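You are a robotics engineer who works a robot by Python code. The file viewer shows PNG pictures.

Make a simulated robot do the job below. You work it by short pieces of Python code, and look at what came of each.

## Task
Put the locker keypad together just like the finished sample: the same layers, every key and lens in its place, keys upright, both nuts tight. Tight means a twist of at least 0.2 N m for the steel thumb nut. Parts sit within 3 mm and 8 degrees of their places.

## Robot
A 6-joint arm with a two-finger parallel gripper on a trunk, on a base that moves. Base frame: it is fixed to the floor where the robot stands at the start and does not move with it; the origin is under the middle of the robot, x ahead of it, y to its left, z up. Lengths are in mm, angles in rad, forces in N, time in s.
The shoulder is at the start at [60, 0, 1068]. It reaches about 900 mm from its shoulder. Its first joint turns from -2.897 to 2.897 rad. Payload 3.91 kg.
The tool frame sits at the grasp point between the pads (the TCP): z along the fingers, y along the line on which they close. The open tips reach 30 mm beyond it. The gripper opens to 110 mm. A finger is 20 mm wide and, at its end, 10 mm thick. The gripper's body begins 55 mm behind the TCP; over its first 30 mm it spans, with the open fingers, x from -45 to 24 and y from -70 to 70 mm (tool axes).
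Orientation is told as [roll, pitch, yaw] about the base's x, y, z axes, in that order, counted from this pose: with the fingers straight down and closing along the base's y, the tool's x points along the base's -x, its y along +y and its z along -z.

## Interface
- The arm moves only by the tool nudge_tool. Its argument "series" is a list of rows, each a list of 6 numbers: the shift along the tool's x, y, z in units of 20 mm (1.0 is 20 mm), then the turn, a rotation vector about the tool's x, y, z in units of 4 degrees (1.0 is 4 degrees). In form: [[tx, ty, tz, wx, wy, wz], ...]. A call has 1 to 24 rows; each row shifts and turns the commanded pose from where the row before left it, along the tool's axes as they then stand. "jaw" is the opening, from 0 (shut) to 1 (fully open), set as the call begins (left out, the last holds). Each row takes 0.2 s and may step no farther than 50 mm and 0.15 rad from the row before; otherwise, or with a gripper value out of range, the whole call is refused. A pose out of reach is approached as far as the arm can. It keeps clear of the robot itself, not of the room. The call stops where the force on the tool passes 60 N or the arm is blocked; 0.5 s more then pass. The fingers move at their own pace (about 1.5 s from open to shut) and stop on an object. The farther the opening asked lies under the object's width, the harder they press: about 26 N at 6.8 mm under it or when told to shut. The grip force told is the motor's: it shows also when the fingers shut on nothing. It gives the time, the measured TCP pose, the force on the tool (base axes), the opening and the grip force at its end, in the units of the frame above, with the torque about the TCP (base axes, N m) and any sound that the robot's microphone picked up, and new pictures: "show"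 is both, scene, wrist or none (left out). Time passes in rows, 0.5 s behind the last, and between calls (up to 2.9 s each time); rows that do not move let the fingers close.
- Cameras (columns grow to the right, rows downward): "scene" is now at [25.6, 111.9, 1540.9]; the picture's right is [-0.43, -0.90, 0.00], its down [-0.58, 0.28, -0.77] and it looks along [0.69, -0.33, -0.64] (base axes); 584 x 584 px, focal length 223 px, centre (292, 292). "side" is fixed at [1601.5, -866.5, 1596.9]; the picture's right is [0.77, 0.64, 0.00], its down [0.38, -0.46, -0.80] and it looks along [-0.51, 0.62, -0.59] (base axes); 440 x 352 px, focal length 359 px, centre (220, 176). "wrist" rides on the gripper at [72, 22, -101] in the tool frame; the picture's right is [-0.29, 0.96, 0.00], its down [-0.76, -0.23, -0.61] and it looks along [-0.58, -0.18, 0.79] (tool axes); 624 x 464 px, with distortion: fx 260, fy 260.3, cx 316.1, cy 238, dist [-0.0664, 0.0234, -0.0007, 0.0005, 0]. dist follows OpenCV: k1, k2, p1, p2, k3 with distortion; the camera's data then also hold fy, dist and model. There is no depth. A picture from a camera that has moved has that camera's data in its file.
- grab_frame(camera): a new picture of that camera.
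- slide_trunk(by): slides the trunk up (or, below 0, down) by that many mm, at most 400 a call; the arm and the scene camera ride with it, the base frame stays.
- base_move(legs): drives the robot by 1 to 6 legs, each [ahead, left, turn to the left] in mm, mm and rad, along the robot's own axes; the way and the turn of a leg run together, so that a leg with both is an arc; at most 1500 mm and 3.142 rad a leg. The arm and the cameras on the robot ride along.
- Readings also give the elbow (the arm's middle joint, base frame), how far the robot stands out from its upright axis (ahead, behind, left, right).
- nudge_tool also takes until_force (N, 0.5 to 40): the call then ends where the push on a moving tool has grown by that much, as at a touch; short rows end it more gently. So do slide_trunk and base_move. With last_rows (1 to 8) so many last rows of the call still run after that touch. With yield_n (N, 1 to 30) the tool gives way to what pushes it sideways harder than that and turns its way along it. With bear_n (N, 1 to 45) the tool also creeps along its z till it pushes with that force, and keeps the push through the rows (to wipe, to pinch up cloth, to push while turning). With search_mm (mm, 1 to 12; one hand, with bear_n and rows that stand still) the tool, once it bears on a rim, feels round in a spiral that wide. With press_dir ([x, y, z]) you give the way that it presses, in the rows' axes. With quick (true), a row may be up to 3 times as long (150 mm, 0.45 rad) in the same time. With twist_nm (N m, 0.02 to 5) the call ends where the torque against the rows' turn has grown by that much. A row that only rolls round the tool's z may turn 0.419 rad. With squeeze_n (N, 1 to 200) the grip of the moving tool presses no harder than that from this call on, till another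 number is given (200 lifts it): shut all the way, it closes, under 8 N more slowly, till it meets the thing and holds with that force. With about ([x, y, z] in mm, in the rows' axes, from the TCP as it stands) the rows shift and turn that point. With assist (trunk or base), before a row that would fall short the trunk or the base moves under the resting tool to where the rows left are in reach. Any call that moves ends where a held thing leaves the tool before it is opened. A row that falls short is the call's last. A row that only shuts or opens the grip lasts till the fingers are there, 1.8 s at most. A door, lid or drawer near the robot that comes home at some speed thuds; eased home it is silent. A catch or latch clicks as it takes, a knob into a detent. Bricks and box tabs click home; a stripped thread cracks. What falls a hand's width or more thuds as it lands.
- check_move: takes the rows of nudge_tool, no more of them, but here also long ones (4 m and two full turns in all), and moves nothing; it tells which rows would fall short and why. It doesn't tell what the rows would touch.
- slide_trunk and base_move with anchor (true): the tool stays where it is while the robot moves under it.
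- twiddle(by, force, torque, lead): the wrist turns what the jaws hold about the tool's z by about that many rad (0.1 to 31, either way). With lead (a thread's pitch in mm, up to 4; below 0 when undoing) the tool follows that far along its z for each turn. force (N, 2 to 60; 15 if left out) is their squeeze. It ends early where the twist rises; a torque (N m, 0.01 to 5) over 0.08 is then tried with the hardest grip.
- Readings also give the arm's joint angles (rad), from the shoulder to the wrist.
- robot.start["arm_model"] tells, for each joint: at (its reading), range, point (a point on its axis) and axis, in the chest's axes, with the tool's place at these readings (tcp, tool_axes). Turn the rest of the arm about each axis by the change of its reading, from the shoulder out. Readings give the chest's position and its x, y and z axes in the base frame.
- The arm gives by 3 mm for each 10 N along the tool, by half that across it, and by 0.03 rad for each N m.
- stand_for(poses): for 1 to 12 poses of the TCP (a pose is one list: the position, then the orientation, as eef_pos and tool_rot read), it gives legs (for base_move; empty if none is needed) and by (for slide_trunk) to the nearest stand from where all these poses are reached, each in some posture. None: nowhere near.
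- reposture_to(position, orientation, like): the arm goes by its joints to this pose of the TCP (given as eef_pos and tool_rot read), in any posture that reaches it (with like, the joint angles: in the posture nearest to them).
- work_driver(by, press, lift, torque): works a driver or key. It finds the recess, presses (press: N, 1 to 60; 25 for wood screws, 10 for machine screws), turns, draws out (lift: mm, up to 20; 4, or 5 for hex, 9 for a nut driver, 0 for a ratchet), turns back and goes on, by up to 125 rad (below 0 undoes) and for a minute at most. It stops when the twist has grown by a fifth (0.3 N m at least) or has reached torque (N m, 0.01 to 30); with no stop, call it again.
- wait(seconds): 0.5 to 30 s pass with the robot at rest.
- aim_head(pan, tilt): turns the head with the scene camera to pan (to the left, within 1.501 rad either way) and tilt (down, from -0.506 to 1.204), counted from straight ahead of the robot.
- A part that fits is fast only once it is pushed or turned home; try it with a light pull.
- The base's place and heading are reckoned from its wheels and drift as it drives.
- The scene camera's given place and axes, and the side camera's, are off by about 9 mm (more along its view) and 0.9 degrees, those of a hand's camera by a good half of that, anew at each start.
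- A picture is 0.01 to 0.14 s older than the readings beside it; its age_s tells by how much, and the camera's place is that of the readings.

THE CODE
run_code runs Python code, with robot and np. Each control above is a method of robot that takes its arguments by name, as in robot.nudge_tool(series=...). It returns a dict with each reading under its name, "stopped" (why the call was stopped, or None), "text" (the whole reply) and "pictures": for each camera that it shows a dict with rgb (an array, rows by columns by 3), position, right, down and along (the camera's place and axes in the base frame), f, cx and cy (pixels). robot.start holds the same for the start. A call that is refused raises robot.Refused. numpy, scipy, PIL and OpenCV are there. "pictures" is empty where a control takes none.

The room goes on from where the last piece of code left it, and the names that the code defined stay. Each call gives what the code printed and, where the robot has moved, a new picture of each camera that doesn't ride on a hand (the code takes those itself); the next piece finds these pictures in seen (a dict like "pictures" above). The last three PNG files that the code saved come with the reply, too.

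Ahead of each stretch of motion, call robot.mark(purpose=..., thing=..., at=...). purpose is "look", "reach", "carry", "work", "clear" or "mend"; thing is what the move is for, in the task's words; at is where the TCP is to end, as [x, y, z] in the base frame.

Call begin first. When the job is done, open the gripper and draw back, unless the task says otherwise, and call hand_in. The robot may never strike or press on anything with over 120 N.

Request:
begin()

```text
The code runs in /workdir/runs/start0.
time: 0.0
eef_pos: [231.2, -244.8, 1197.1]
tool_rot: [0.0, 0.002, 0.0]
wrist_force: [-0.8, 0.1, 0.7]
ft_torque: [0.02, -0.03, 0.02]
finger_gap: 109.8
finger_force: 0.0
joint angles: [0.96, -0.023, 0.0, 1.588, 0.0, 1.574, -0.96]
elbow: [37.0, 31.4, 1432.1]
trunk travel left (down, up): [-508.0, 82.0]
robot x, y, heading: [0.1, -0.9, -0.0]
stands out: [296.0, 296.0, 296.0, 314.0]
chest position: [-0.2, 0.7, 1068.7]
chest axes: [[1.0, 0.0, 0.0001], [0.0, 1.0, -0.0001], [-0.0001, 0.0001, 1.0]]
head pan, tilt: [-0.447, 0.695]
at 0 s; pictures: scene, side
```

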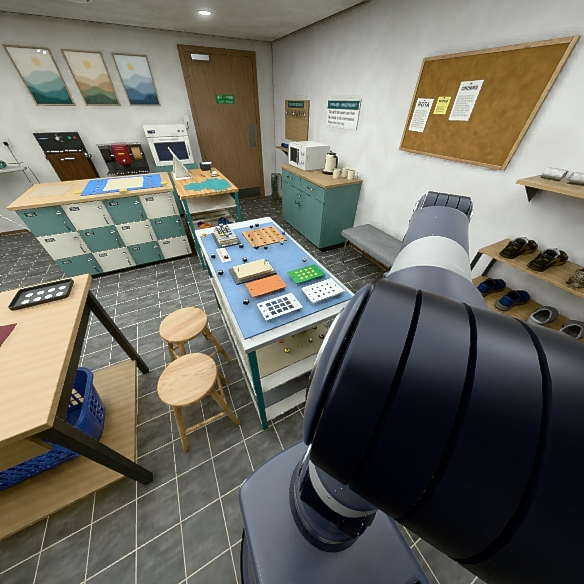

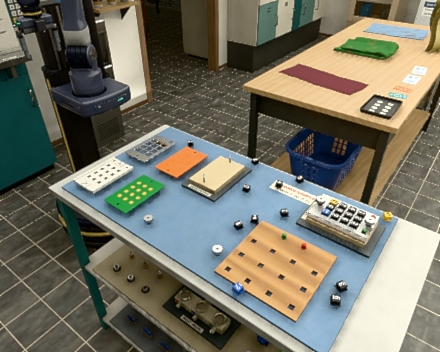

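```python
import numpy as np, cv2, json
from PIL import Image
print(robot.start.keys())
for k,v in robot.start.items():
    if k not in('pictures','text'): print(k, v)
print(robot.start['text'])
for c,p in robot.start['pictures'].items():
    print(c,{k:v for k,v in p.items() if k!='rgb'})
def crop(rgb,box,s,name):
    im=Image.fromarray(rgb).crop(box); im=im.resize((int(im.width*s),int(im.height*s)),Image.BICUBIC); im.save(name)
crop(robot.start['pictures']['scene']['rgb'],(180,200,380,360),6,'a.png')
crop(robot.start['pictures']['side']['rgb'],(40,110,440,352),3.5,'b.png')
print([m for m in dir(robot) if not m.startswith('_')])
```

```text
dict_keys(['stopped', 'text', 'time', 'eef_pos', 'tool_rot', 'wrist_force', 'ft_torque', 'finger_gap', 'finger_force', 'joint angles', 'elbow', 'trunk travel left (down, up)', 'robot x, y, heading', 'stands out', 'chest position', 'chest axes', 'head pan, tilt', 'pictures', 'arm_model'])
stopped None
time 0.0
eef_pos [231.2, -244.8, 1197.1]
tool_rot [0.0, 0.002, 0.0]
wrist_force [-0.8, 0.1, 0.7]
ft_torque [0.02, -0.03, 0.02]
finger_gap 109.8
finger_force 0.0
joint angles [0.96, -0.023, 0.0, 1.588, 0.0, 1.574, -0.96]
elbow [37.0, 31.4, 1432.1]
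trunk travel left (down, up) [-508.0, 82.0]
robot x, y, heading [0.1, -0.9, -0.0]
stands out [296.0, 296.0, 296.0, 314.0]
chest position [-0.2, 0.7, 1068.7]
chest axes [[1.0, 0.0, 0.0001], [0.0, 1.0, -0.0001], [-0.0001, 0.0001, 1.0]]
head pan, tilt [-0.447, 0.695]
arm_model {'at': [0.95941, -0.02217, 0.0, 1.58877, 0.0, 1.57516, -0.95941], 'range': [[-2.86234, 2.86234], [-1.46608, 2.05949], [0.0, 0.0], [0.03491, 2.6529], [-2.86234, 2.86234], [-2.00713, 2.00713], [-3.00197, 3.00197]], 'point': [[60.1, -0.1, -165.5], [60.1, -0.1, 0.2], [58.7, 1.8, 109.3], [38.2, 31.0, 363.4], [100.0, -57.1, 333.9], [231.2, -244.2, 334.8], [231.1, -244.2, 264.8]], 'axis': [[-0.0001, 0.0001, -1.0], [0.8189, 0.574, 0.0], [0.0, 0.0, 0.0], [0.8189, 0.574, 0.0], [0.574, -0.8189, 0.0041], [0.8189, 0.574, -0.0001], [-0.0001, 0.0001, -1.0]], 'slides': [False, False, False, False, False, False, False], 'tcp': [231.1, -244.2, 129.8], 'tool_axes': [[-1.0, 0.0, 0.0001], [0.0, 1.0, 0.0001], [-0.0001, 0.0001, -1.0]]}
time: 0.0
eef_pos: [231.2, -244.8, 1197.1]
tool_rot: [0.0, 0.002, 0.0]
wrist_force: [-0.8, 0.1, 0.7]
ft_torque: [0.02, -0.03, 0.02]
finger_gap: 109.8
finger_force: 0.0
joint angles: [0.96, -0.023, 0.0, 1.588, 0.0, 1.574, -0.96]
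elbow: [37.0, 31.4, 1432.1]
trunk travel left (down, up): [-508.0, 82.0]
robot x, y, heading: [0.1, -0.9, -0.0]
stands out: [296.0, 296.0, 296.0, 314.0]
chest position: [-0.2, 0.7, 1068.7]
chest axes: [[1.0, 0.0, 0.0001], [0.0, 1.0, -0.0001], [-0.0001, 0.0001, 1.0]]
head pan, tilt: [-0.447, 0.695]
scene {'position': array([  25.6,  111.9, 1540.9]), 'right': array([-4.326e-01, -9.016e-01,  1.000e-04]), 'down': array([-0.577 ,  0.2768, -0.7684]), 'along': array([ 0.6927, -0.3325, -0.64  ]), 'f': 223.3, 'cx': 292.0, 'cy': 292.0, 'age_s': 0.085}
wrist {'position': array([ 161. , -222.3, 1298.3]), 'right': array([ 2.886e-01,  9.575e-01, -7.000e-04]), 'down': array([ 0.7606, -0.2287,  0.6076]), 'along': array([ 0.5816, -0.1759, -0.7942]), 'f': 260.0, 'cx': 316.1, 'cy': 238.0, 'fy': 260.3, 'dist': array([-0.0664,  0.0234, -0.0007,  0.0005,  0.    ]), 'model': 'radial', 'age_s': 0.083}
side {'position': array([1601.5, -866.5, 1596.9]), 'right': array([0.7694, 0.6388, 0.    ]), 'down': array([ 0.3792, -0.4567, -0.8048]), 'along': array([-0.5141,  0.6192, -0.5935]), 'f': 359.0, 'cx': 220.0, 'cy': 176.0, 'age_s': 0.08}
['Refused', 'start']
at 0 s; pictures: a.png, b.png
```

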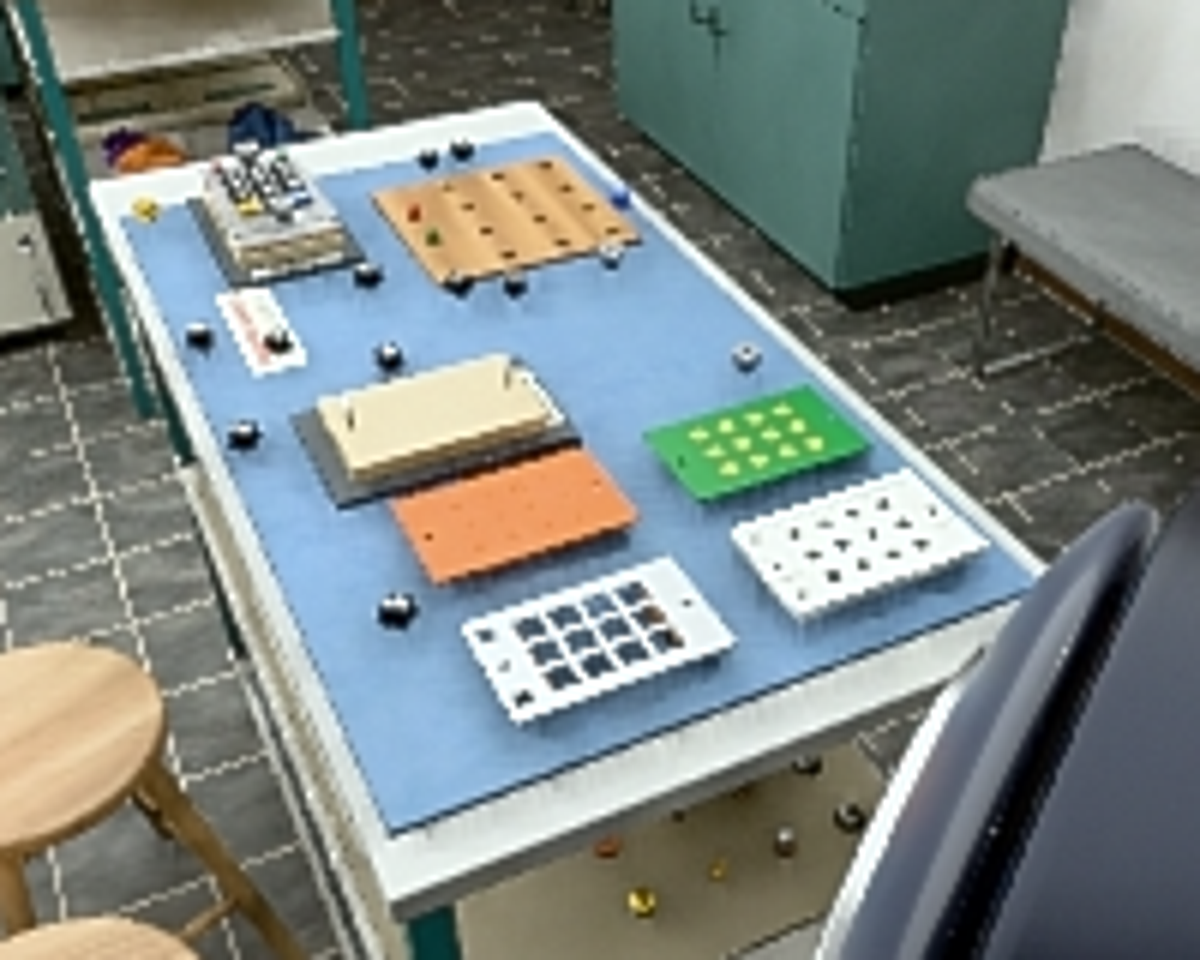

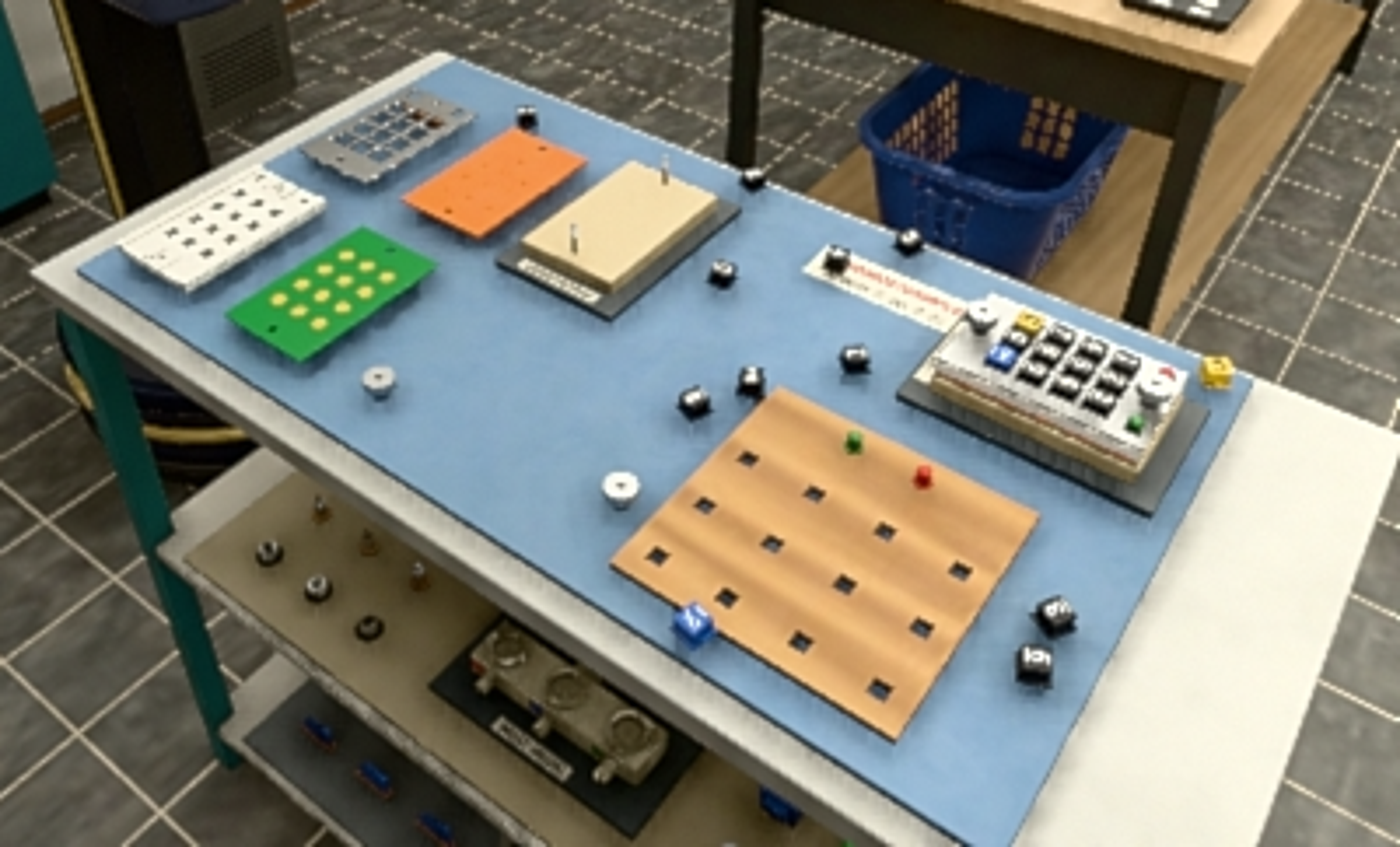

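```python
P0=robot.start['pictures']
def ray(p,u,v):
    if 'dist' in p and p.get('dist') is not None:
        K=np.array([[p['f'],0,p['cx']],[0,p.get('fy',p['f']),p['cy']],[0,0,1]])
        x,y=cv2.undistortPointsIter(np.array([[[u,v]]],float),K,np.array(p['dist']),None,None,(3,50,1e-9))[0,0]
    else:
        x=(u-p['cx'])/p['f']; y=(v-p['cy'])/p['f']
    d=np.array(p['right'])*x+np.array(p['down'])*y+np.array(p['along'])
    return np.array(p['position'],float),d/np.linalg.norm(d)
def tri(obs):
    A=np.zeros((3,3));b=np.zeros(3);rs=[]
    for p,u,v in obs:
        o,d=ray(p,u,v);M=np.eye(3)-np.outer(d,d);A+=M;b+=M@o;rs.append((o,M))
    X=np.linalg.solve(A,b)
    return X,[round(float(np.linalg.norm(M@(X-o))),1) for o,M in rs]
def onz(p,u,v,z):
    o,d=ray(p,u,v);return o+d*(z-o[2])/d[2]
sc=lambda x,y:(P0['scene'],180+x/6,200+y/6)
sd=lambda x,y:(P0['side'],40+x/3.5,110+y/3.5)
pairs={'matNL':((388,833),(458,60)),'matFR':((553,131),None),'matFL':((120,215),(1252,378)),'woodA':((372,196),(1040,516)),'woodB':((556,154),(893,740)),'woodC':((641,240),(611,565)),'woodD':((441,285),(780,388)),'nut1':((745,354),(379,378)),'nut2':((610,255),(620,485)),'yellow':((146,207),(1216,370)),'green':((700,502),(364,228)),'green2':((872,449),(227,316)),'orange':((437,584),(517,127)),'base':((340,508),None),'tabNL':((392,905),(443,52))}
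for k,(a,b) in pairs.items():
    if b: print(k,*tri([sc(*a),sd(*b)]))
Image.fromarray(P0['wrist']['rgb']).resize((1248,928),Image.BICUBIC).save('a.png')
Image.fromarray(P0['scene']['rgb']).resize((1168,1168),Image.BICUBIC).save('b.png')
Image.fromarray(P0['side']['rgb']).resize((1320,1056),Image.BICUBIC).save('c.png')
```

```text
matNL [584.12795613  38.52631291 863.01054394] [3.7, 3.7]
matFL [1510.8352696    62.56577643  881.37310609] [7.4, 7.4]
woodA [1439.98613248 -197.24300092  884.36296054] [3.6, 3.6]
woodB [1449.44783101 -424.08724937  887.95218184] [4.4, 4.4]
woodC [1224.72651365 -429.78882952  878.99401474] [2.8, 2.8]
woodD [1215.86832595 -204.44327986  881.58567252] [3.5, 3.5]
nut1 [ 959.81869276 -413.36267112  888.21742055] [1.8, 1.8]
nut2 [1187.78809817 -377.00571249  890.45945248] [2.0, 2.0]
yellow [1486.7094357    35.28261298  895.51736662] [7.4, 7.4]
green [ 783.7698324  -279.06066378  882.60761653] [1.9, 1.9]
green2 [ 789.35386622 -442.86045202  881.11096237] [0.1, 0.1]
orange [773.45381508 -56.19225982 886.98735452] [2.1, 2.1]
tabNL [540.04194202  52.1557109  852.21834871] [2.0, 2.0]
at 0 s; pictures: a.png, b.png, c.png
```

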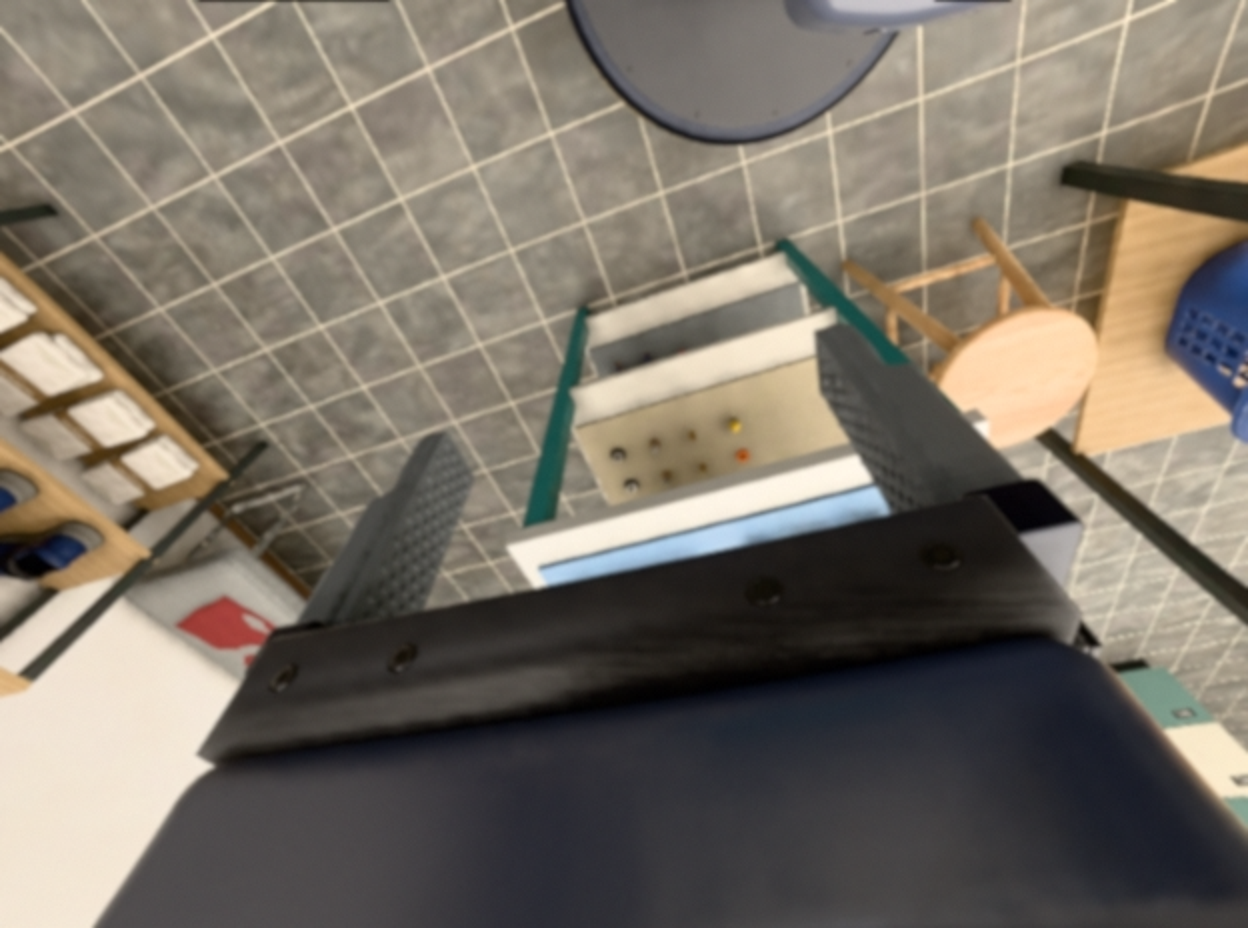

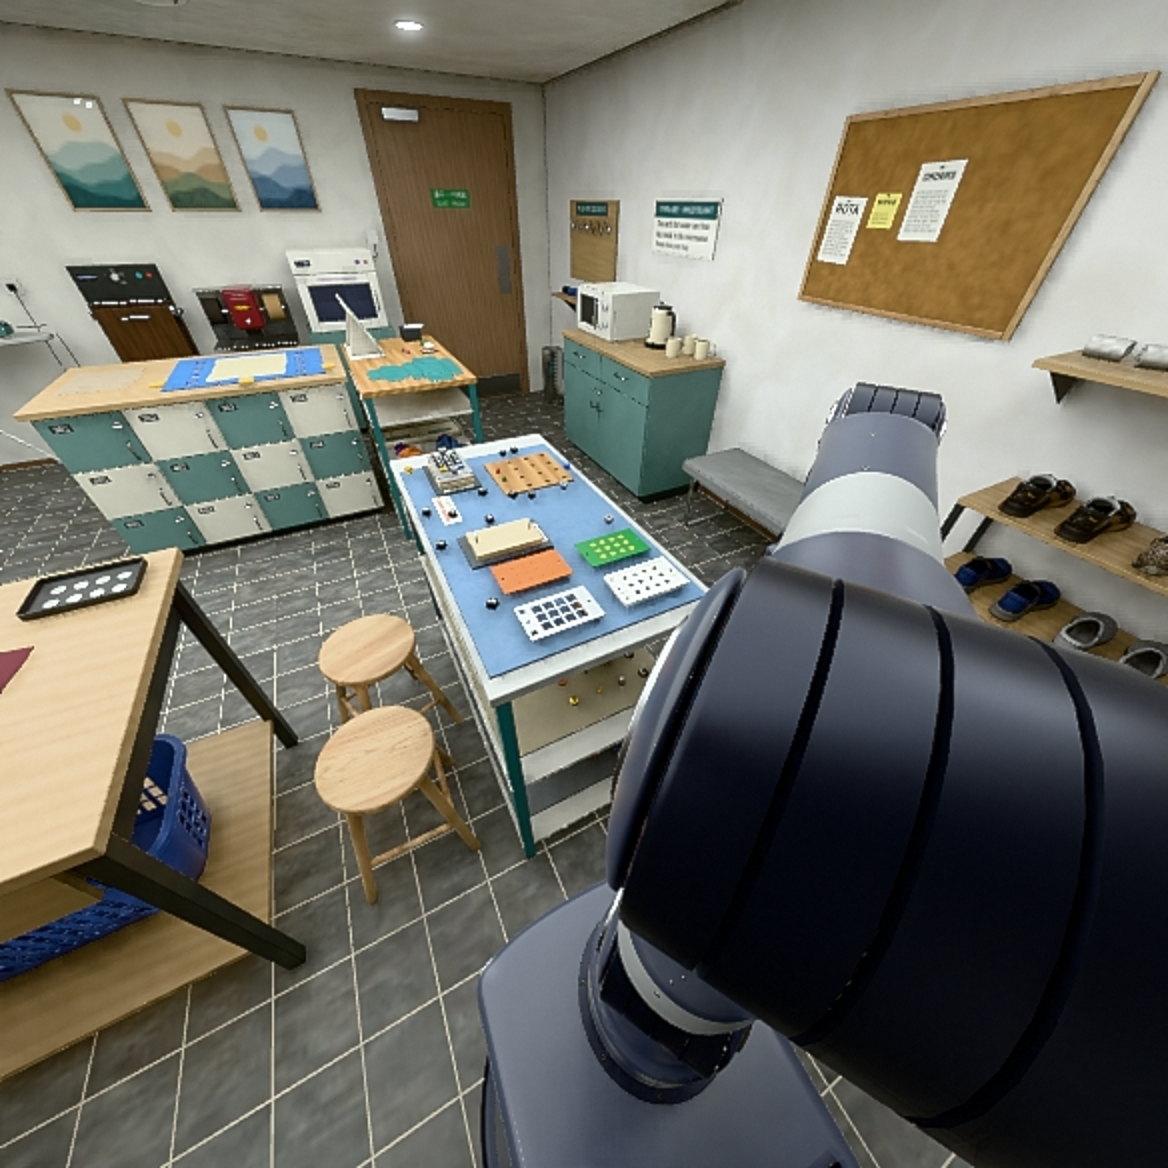

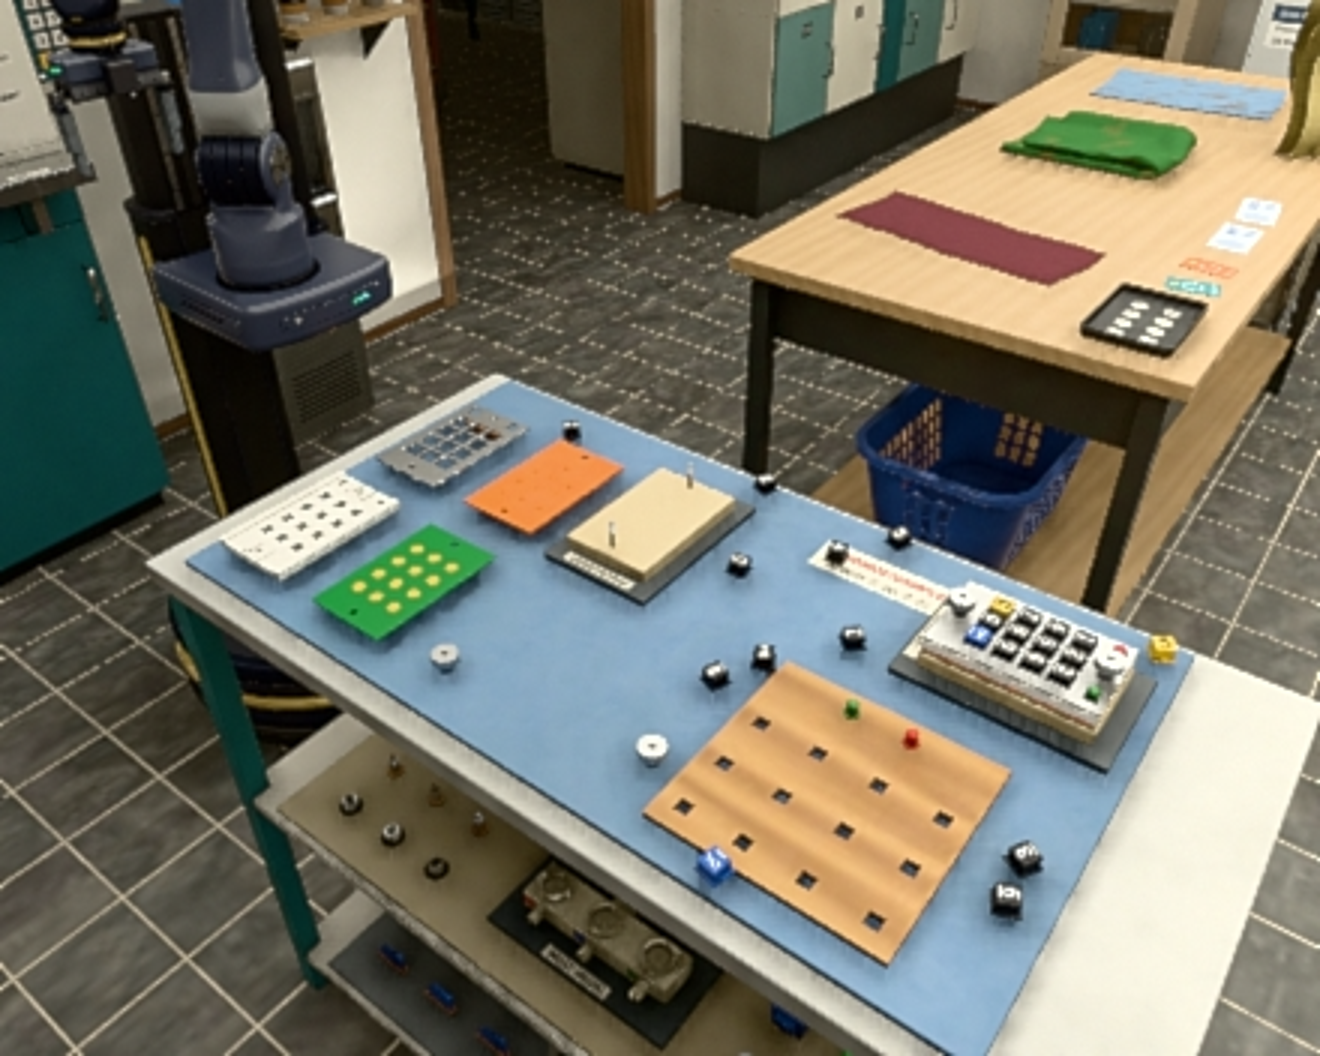

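```python
def proj(p,X):
    X=np.asarray(X,float);d=X-np.array(p['position'])
    z=d@np.array(p['along']);x=d@np.array(p['right'])/z;y=d@np.array(p['down'])/z
    if p.get('dist') is not None:
        k1,k2,p1,p2,k3=p['dist'];r2=x*x+y*y;g=1+k1*r2+k2*r2*r2+k3*r2**3
        x,y=x*g+2*p1*x*y+p2*(r2+2*x*x),y*g+p1*(r2+2*y*y)+2*p2*x*y
    u=p['f']*x+p['cx'];v=p.get('fy',p['f'])*y+p['cy']
    u=np.where(z>1,u,-1e4)
    return np.stack([u,v],-1)
def ortho(p,x0,x1,y0,y1,z,res,grid=None,interp=cv2.INTER_CUBIC):
    xs=np.arange(x0,x1,res);ys=np.arange(y1,y0,-res)
    Xg,Yg=np.meshgrid(xs,ys);uv=proj(p,np.stack([Xg,Yg,np.full_like(Xg,z,dtype=float)],-1)).astype(np.float32)
    im=cv2.remap(p['rgb'],uv[...,0],uv[...,1],interp)
    if grid:
        for x in np.arange(np.ceil(x0/grid)*grid,x1,grid):
            c=int(round((x-x0)/res));cv2.line(im,(c,0),(c,12),(255,0,0),1);cv2.putText(im,str(int(x)),(c+2,22),0,0.4,(255,0,0),1)
            for y in np.arange(np.ceil(y0/grid)*grid,y1,grid):
                r=int(round((y1-y)/res));cv2.drawMarker(im,(c,r),(255,0,0),0,5,1)
        for y in np.arange(np.ceil(y0/grid)*grid,y1,grid):
            r=int(round((y1-y)/res));cv2.putText(im,str(int(y)),(2,r-2),0,0.4,(255,0,0),1)
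    return im
def sv(im,n): Image.fromarray(im).save(n)
a=ortho(P0['scene'],-600,2800,-2200,1000,0,5,500);b=ortho(P0['wrist'],-600,2800,-2200,1000,0,5,500)
sv(np.hstack([a,b]),'a.png')
sv(ortho(P0['side'],480,1680,-560,140,882,0.9,100),'b.png')
sv(ortho(P0['scene'],480,1680,-560,140,882,0.9,100),'c.png')
```

```text
at 0 s; pictures: a.png, b.png, c.png
```

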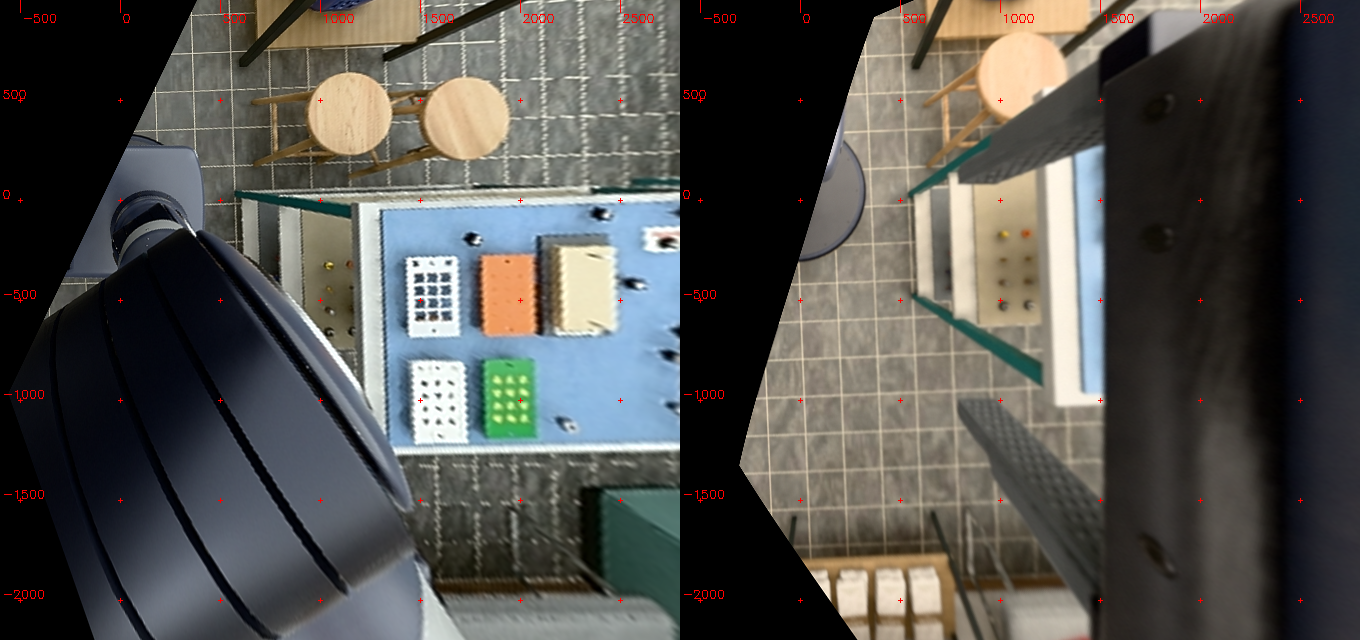

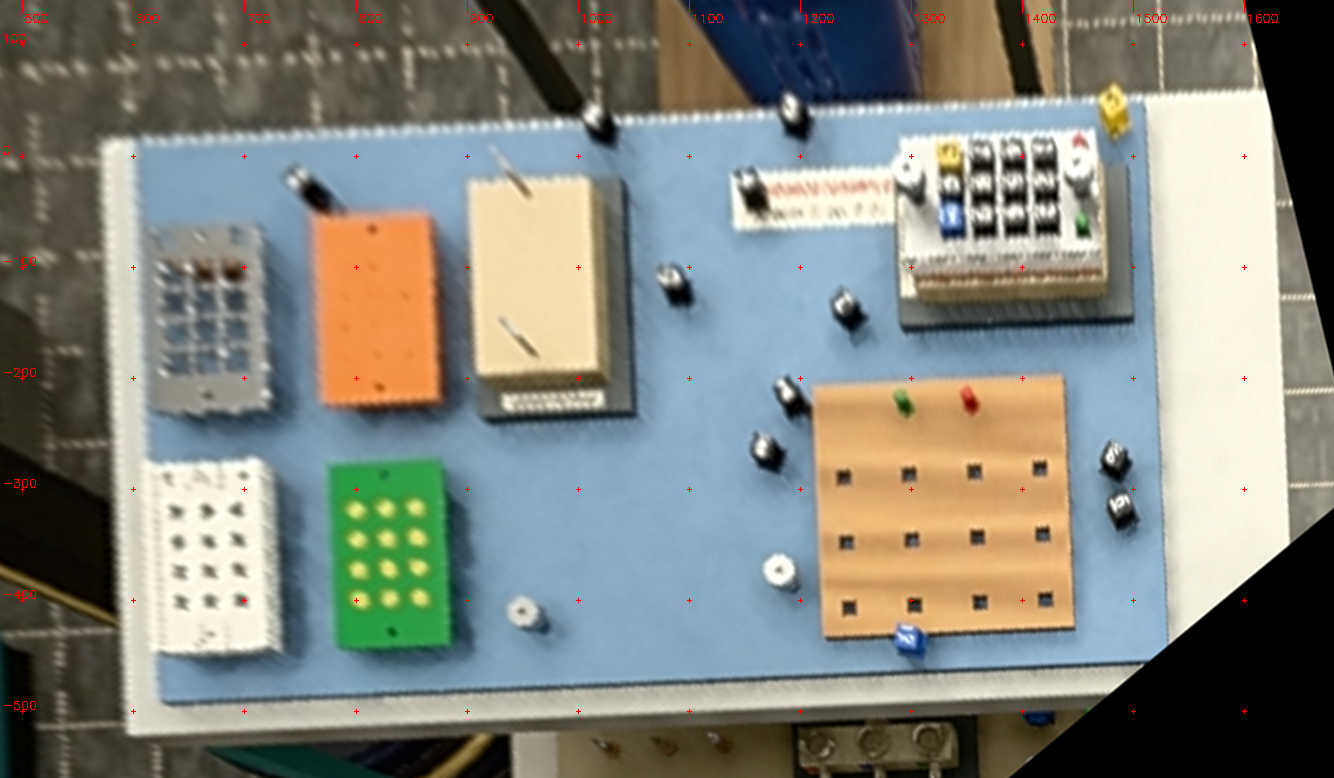

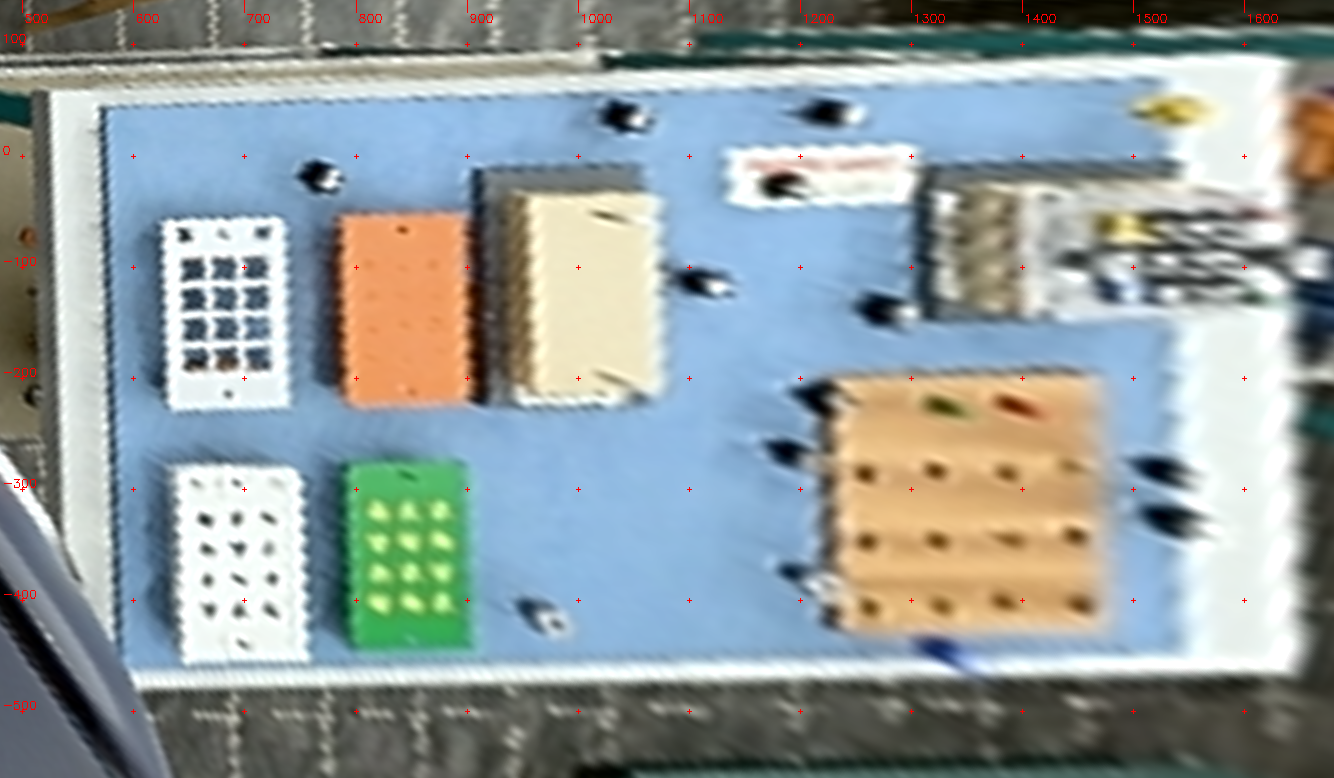

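```python
def grab(c,n=1):
    ps=[robot.grab_frame(camera=c)['pictures'][c] for _ in range(n)]
    p=dict(ps[-1]); p['rgb']=np.clip(np.mean([q['rgb'].astype(float) for q in ps],0)+.5,0,255).astype(np.uint8); return p
S0=grab('side',6); C0=grab('scene',4)
crop(S0['rgb'],(285,180,405,270),11,'a.png')
crop(S0['rgb'],(205,200,365,320),8,'b.png')
crop(S0['rgb'],(60,120,270,235),6.5,'c.png')
```

```text
at 0 s; pictures: a.png, b.png, c.png
```

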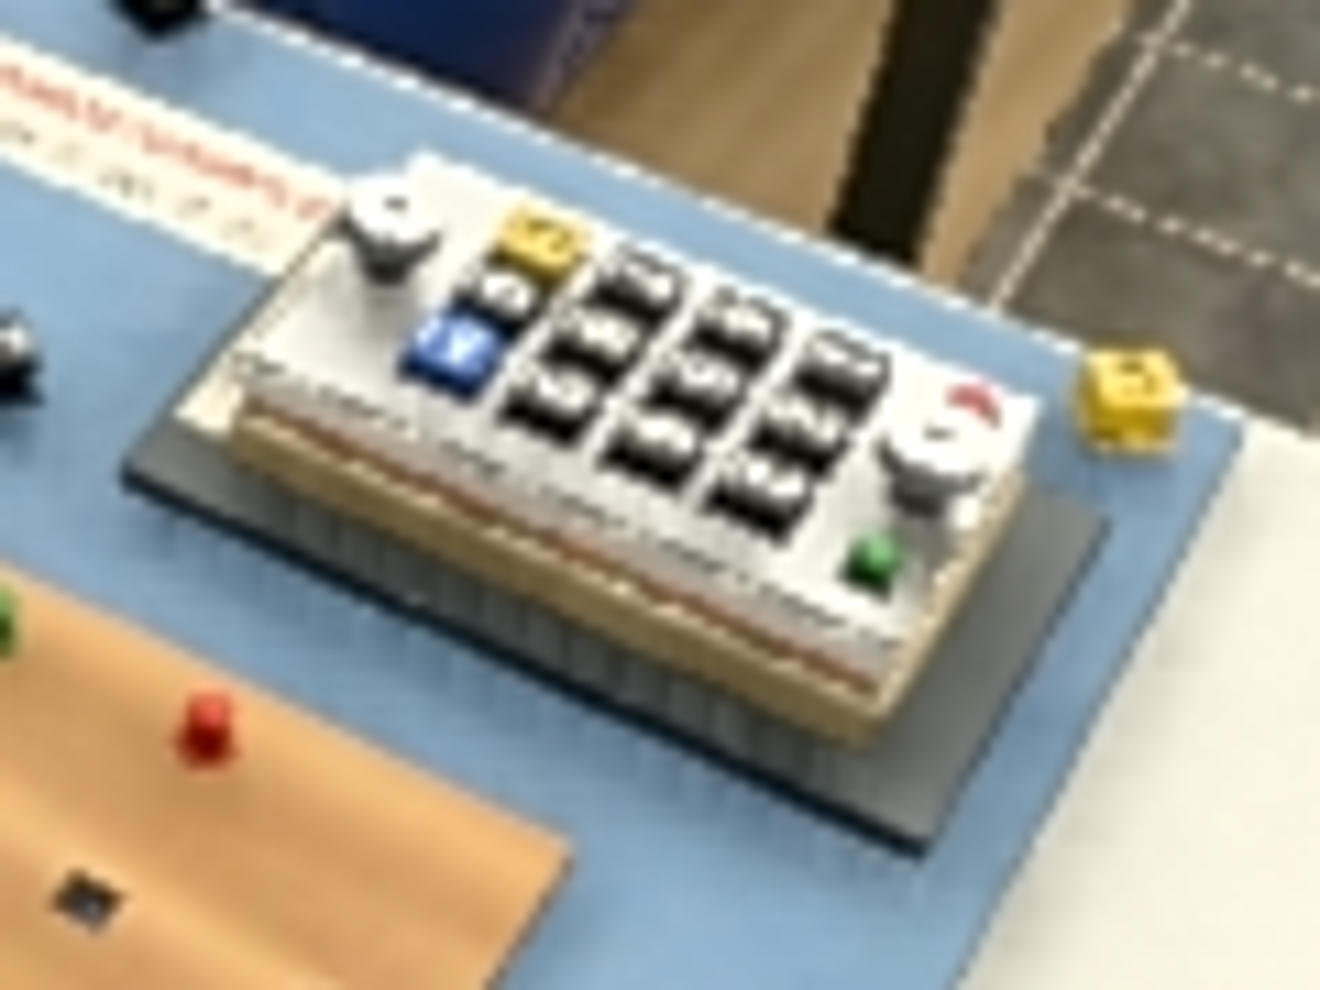

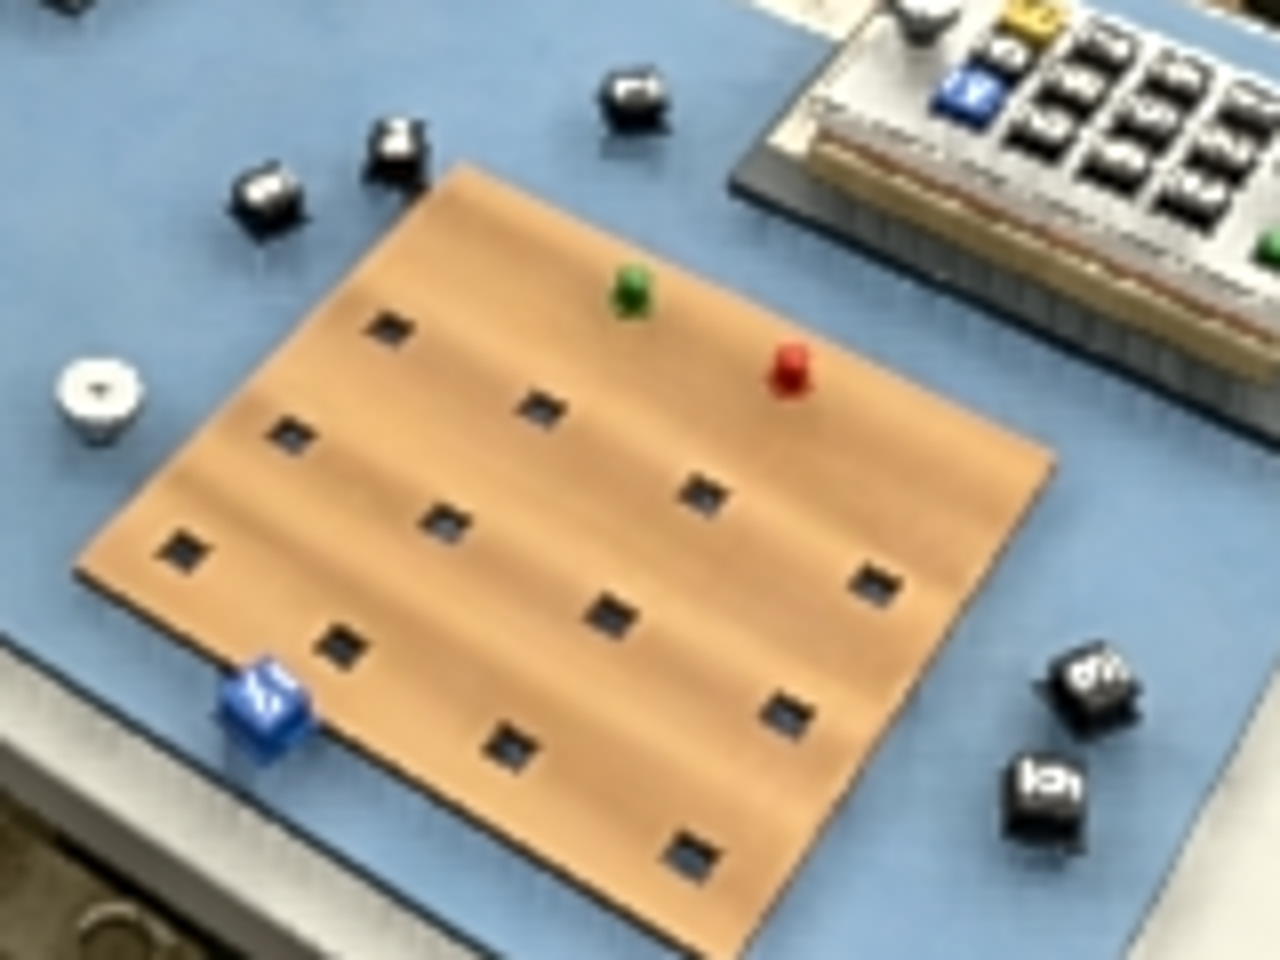

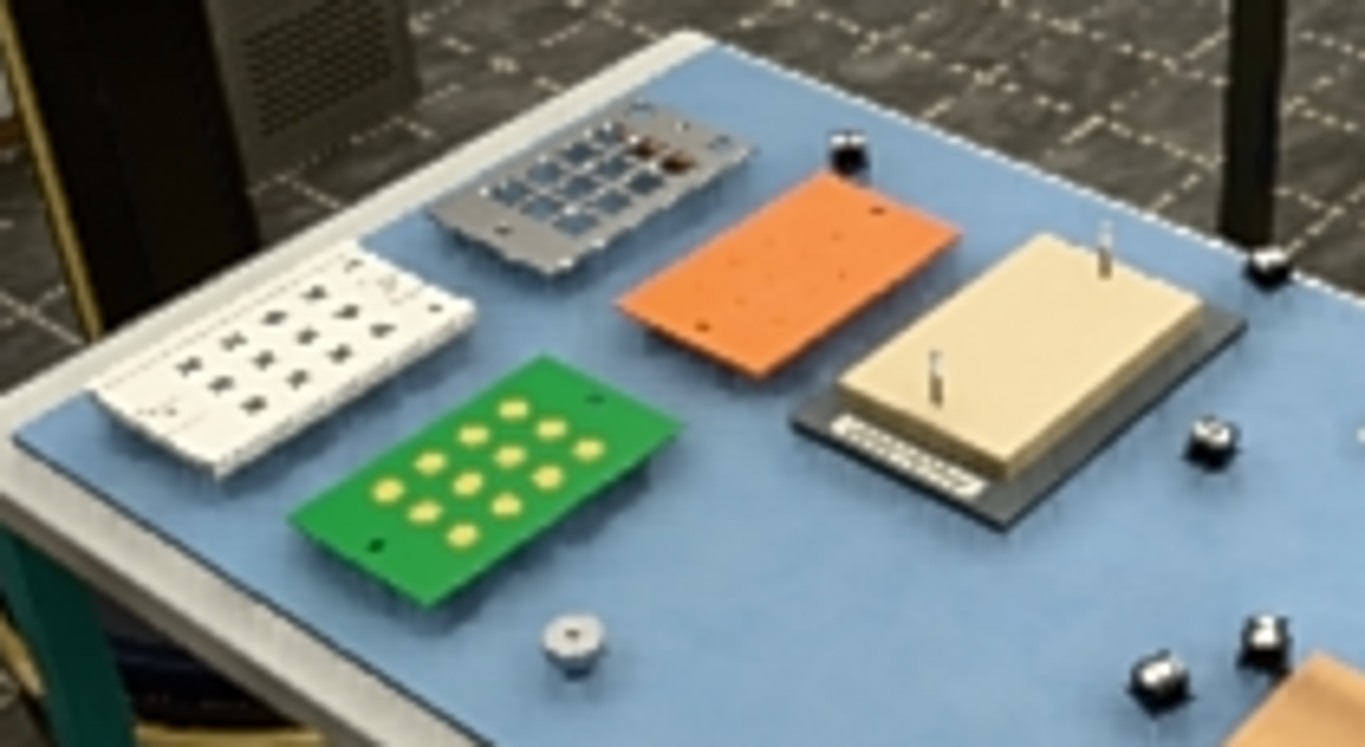

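```python
def twist(a,b):
    th=b[2]-a[2];c,s=np.cos(a[2]),np.sin(a[2]);d=np.array([[c,s],[-s,c]])@(np.array(b[:2])-np.array(a[:2]))
    if abs(th)<1e-6: return [d[0],d[1],0]
    V=np.array([[np.sin(th),-(1-np.cos(th))],[1-np.cos(th),np.sin(th)]])/th
    v=np.linalg.solve(V,d);return [float(v[0]),float(v[1]),float(th)]
def path(legs,a,mode):
    a=np.array(a,float);out=[]
    for vx,vy,th in legs:
        a0=a.copy()
        for k in range(50):
            h=a[2]+th/100 if mode==0 else a0[2]
            a+=np.array([vx*np.cos(h)-vy*np.sin(h),vx*np.sin(h)+vy*np.cos(h),th])/50;out.append(a.copy())
    return np.array(out)
def clear(pts):
    th=np.radians(1.9);R=np.array([[np.cos(th),np.sin(th)],[-np.sin(th),np.cos(th)]])
    q=(pts[:,:2]-np.array([560,-512]))@R.T
    dx=np.maximum(np.maximum(-q[:,0],q[:,0]-1100),0);dy=np.maximum(np.maximum(-q[:,1],q[:,1]-570),0)
    return np.hypot(dx,dy).min()
W=[(0,0,0),(330,-830,np.radians(45)),(1000,-880,np.radians(91.9))]
legs=[twist(W[i],W[i+1]) for i in range(2)]
print(legs)
for m in(0,1):
    p=path(legs,W[0],m);print(p[::10].round(1).tolist(),p[-1],clear(p))
print(robot.stand_for(poses=[[955,-35,950,0,0,1.6],[665,-140,900,0,0,1.6],[1188,-377,900,0,0,1.6]])['text'])
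```

```text
[[-13.08061965032941, -916.4800396044506, 0.7853981633974483], [205.27806912592948, -659.7976685528349, 0.8185594191853407]]
[[-0.1, -18.3, 0.0], [14.5, -200.9, 0.2], [57.5, -378.9, 0.3], [127.8, -548.0, 0.5], [223.8, -704.0, 0.6], [342.3, -836.3, 0.8], [470.2, -888.2, 1.0], [604.9, -918.6, 1.1], [742.7, -926.6, 1.3], [880.0, -912.1, 1.5]] [1000.01087487 -880.00909153    1.60395758] 382.3954050448265
[[-0.3, -18.3, 0.0], [-2.9, -201.6, 0.2], [-5.5, -384.9, 0.3], [-8.1, -568.2, 0.5], [-10.7, -751.5, 0.6], [-0.8, -922.9, 0.8], [121.5, -987.2, 1.0], [243.8, -1051.5, 1.1], [366.2, -1115.7, 1.3], [488.5, -1180.0, 1.5]] [  598.6203007  -1237.87393054     1.60395758] 543.5858593391941
legs: None
by: None
at 0 s; pictures: scene, side
```

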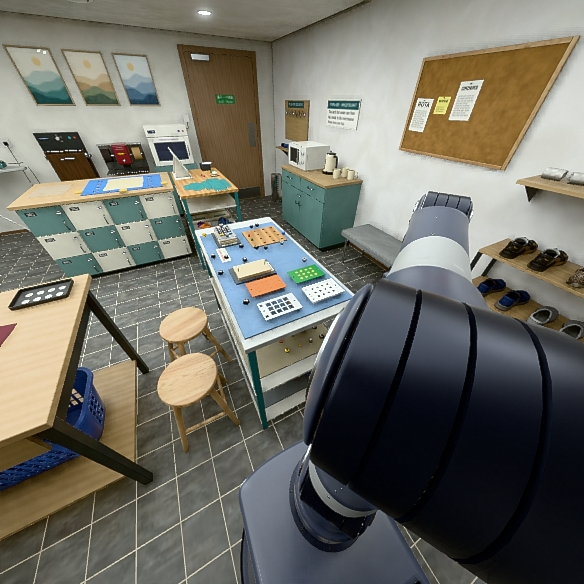

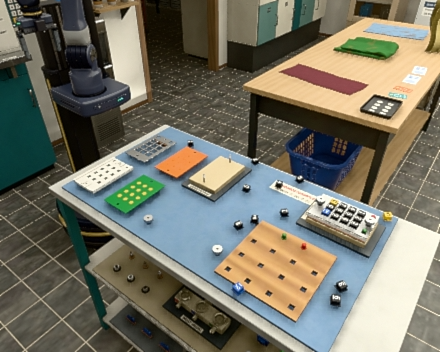

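```python
robot.mark(purpose='reach',thing='locker keypad parts (stand at the front of the table)',at=[1237,-640,1197])
r=robot.base_move(legs=[legs[0]])
print(r['text'])
x,y,h=r['robot x, y, heading']
if r['stopped'] is None and np.hypot(x-330,y+830)<60:
    r=robot.base_move(legs=[twist((x,y,h),W[2])]);print(r['text'])
    r=robot.aim_head(pan=0.0,tilt=0.85);print(r['text'])
```

```text
time: 4.8
eef_pos: [681.1, -855.7, 1198.0]
tool_rot: [0.0, 0.0, 0.78]
wrist_force: [-0.3, -0.3, 0.1]
ft_torque: [-0.04, 0.0, -0.02]
finger_gap: 109.8
finger_force: 0.0
joint angles: [0.96, -0.023, 0.0, 1.588, 0.0, 1.576, -0.96]
elbow: [352.0, -795.4, 1431.0]
trunk travel left (down, up): [-508.0, 82.0]
robot x, y, heading: [346.5, -844.4, 0.777]
stands out: [296.0, 296.0, 296.0, 314.0]
chest position: [343.8, -843.4, 1068.1]
chest axes: [[0.7107, 0.7035, 0.0001], [-0.7035, 0.7107, -0.0003], [-0.0002, 0.0001, 1.0]]
head pan, tilt: [-0.447, 0.695]
cut short: leg 1
time: 8.6
eef_pos: [1242.8, -643.0, 1198.0]
tool_rot: [0.0, 0.0, 1.595]
wrist_force: [0.0, -0.4, 0.4]
ft_torque: [0.04, -0.01, -0.03]
finger_gap: 109.8
finger_force: 0.0
joint angles: [0.96, -0.023, 0.0, 1.588, 0.0, 1.576, -0.96]
elbow: [973.2, -841.9, 1431.4]
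trunk travel left (down, up): [-508.0, 82.0]
robot x, y, heading: [1004.3, -879.8, 1.593]
stands out: [296.0, 296.0, 296.0, 314.0]
chest position: [1004.9, -880.3, 1067.7]
chest axes: [[-0.0236, 0.9997, 0.0001], [-0.9997, -0.0236, -0.0004], [-0.0004, -0.0001, 1.0]]
head pan, tilt: [-0.447, 0.695]
time: 9.9
eef_pos: [1243.1, -643.1, 1197.9]
tool_rot: [0.0, -0.001, 1.592]
wrist_force: [0.7, -0.9, 0.1]
ft_torque: [0.02, 0.01, 0.0]
finger_gap: 109.8
finger_force: 0.1
joint angles: [0.96, -0.023, 0.0, 1.588, 0.0, 1.574, -0.96]
elbow: [973.2, -841.9, 1431.4]
trunk travel left (down, up): [-508.0, 82.0]
robot x, y, heading: [1004.2, -879.9, 1.592]
stands out: [296.0, 296.0, 296.0, 314.0]
chest position: [1005.1, -880.4, 1067.7]
chest axes: [[-0.0234, 0.9997, 0.0001], [-0.9997, -0.0234, -0.0001], [-0.0001, -0.0001, 1.0]]
head pan, tilt: [0.002, 0.848]
at 10 s; pictures: scene, side
```

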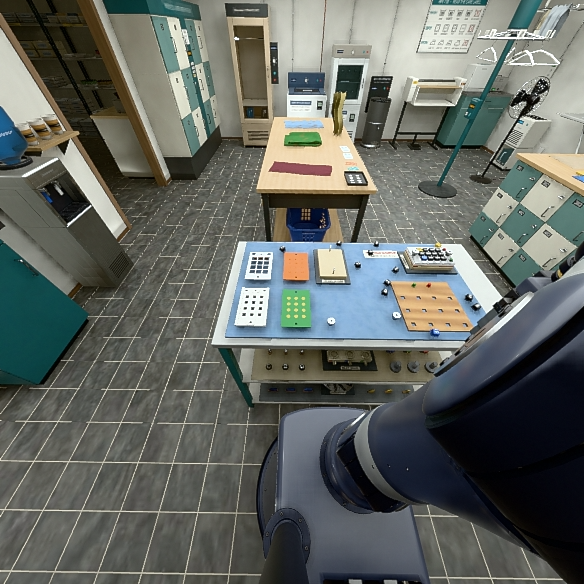

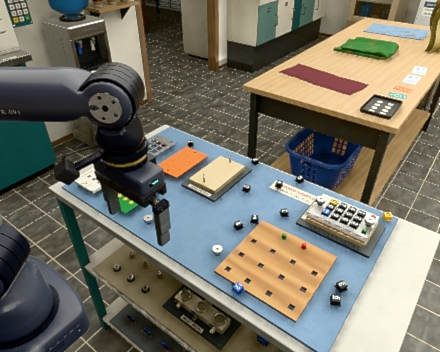

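```python
C1=grab('scene',4);S1=grab('side',4);W1=grab('wrist',4)
print({k:v for k,v in C1.items() if k!='rgb'})
crop(C1['rgb'],(195,225,505,435),4.5,'a.png')
sv(cv2.resize(W1['rgb'],None,fx=2,fy=2,interpolation=cv2.INTER_CUBIC),'b.png')
sv(ortho(C1,480,1680,-560,140,882,0.9,100),'c.png')
```

```text
{'position': array([ 851.4, -856.6, 1526.9]), 'right': array([9.997e-01, 2.470e-02, 1.000e-04]), 'down': array([ 0.0186, -0.75  , -0.6611]), 'along': array([-0.0162,  0.6609, -0.7503]), 'f': 223.3, 'cx': 292.0, 'cy': 292.0, 'age_s': 0.087}
at 10 s; pictures: a.png, b.png, c.png
```

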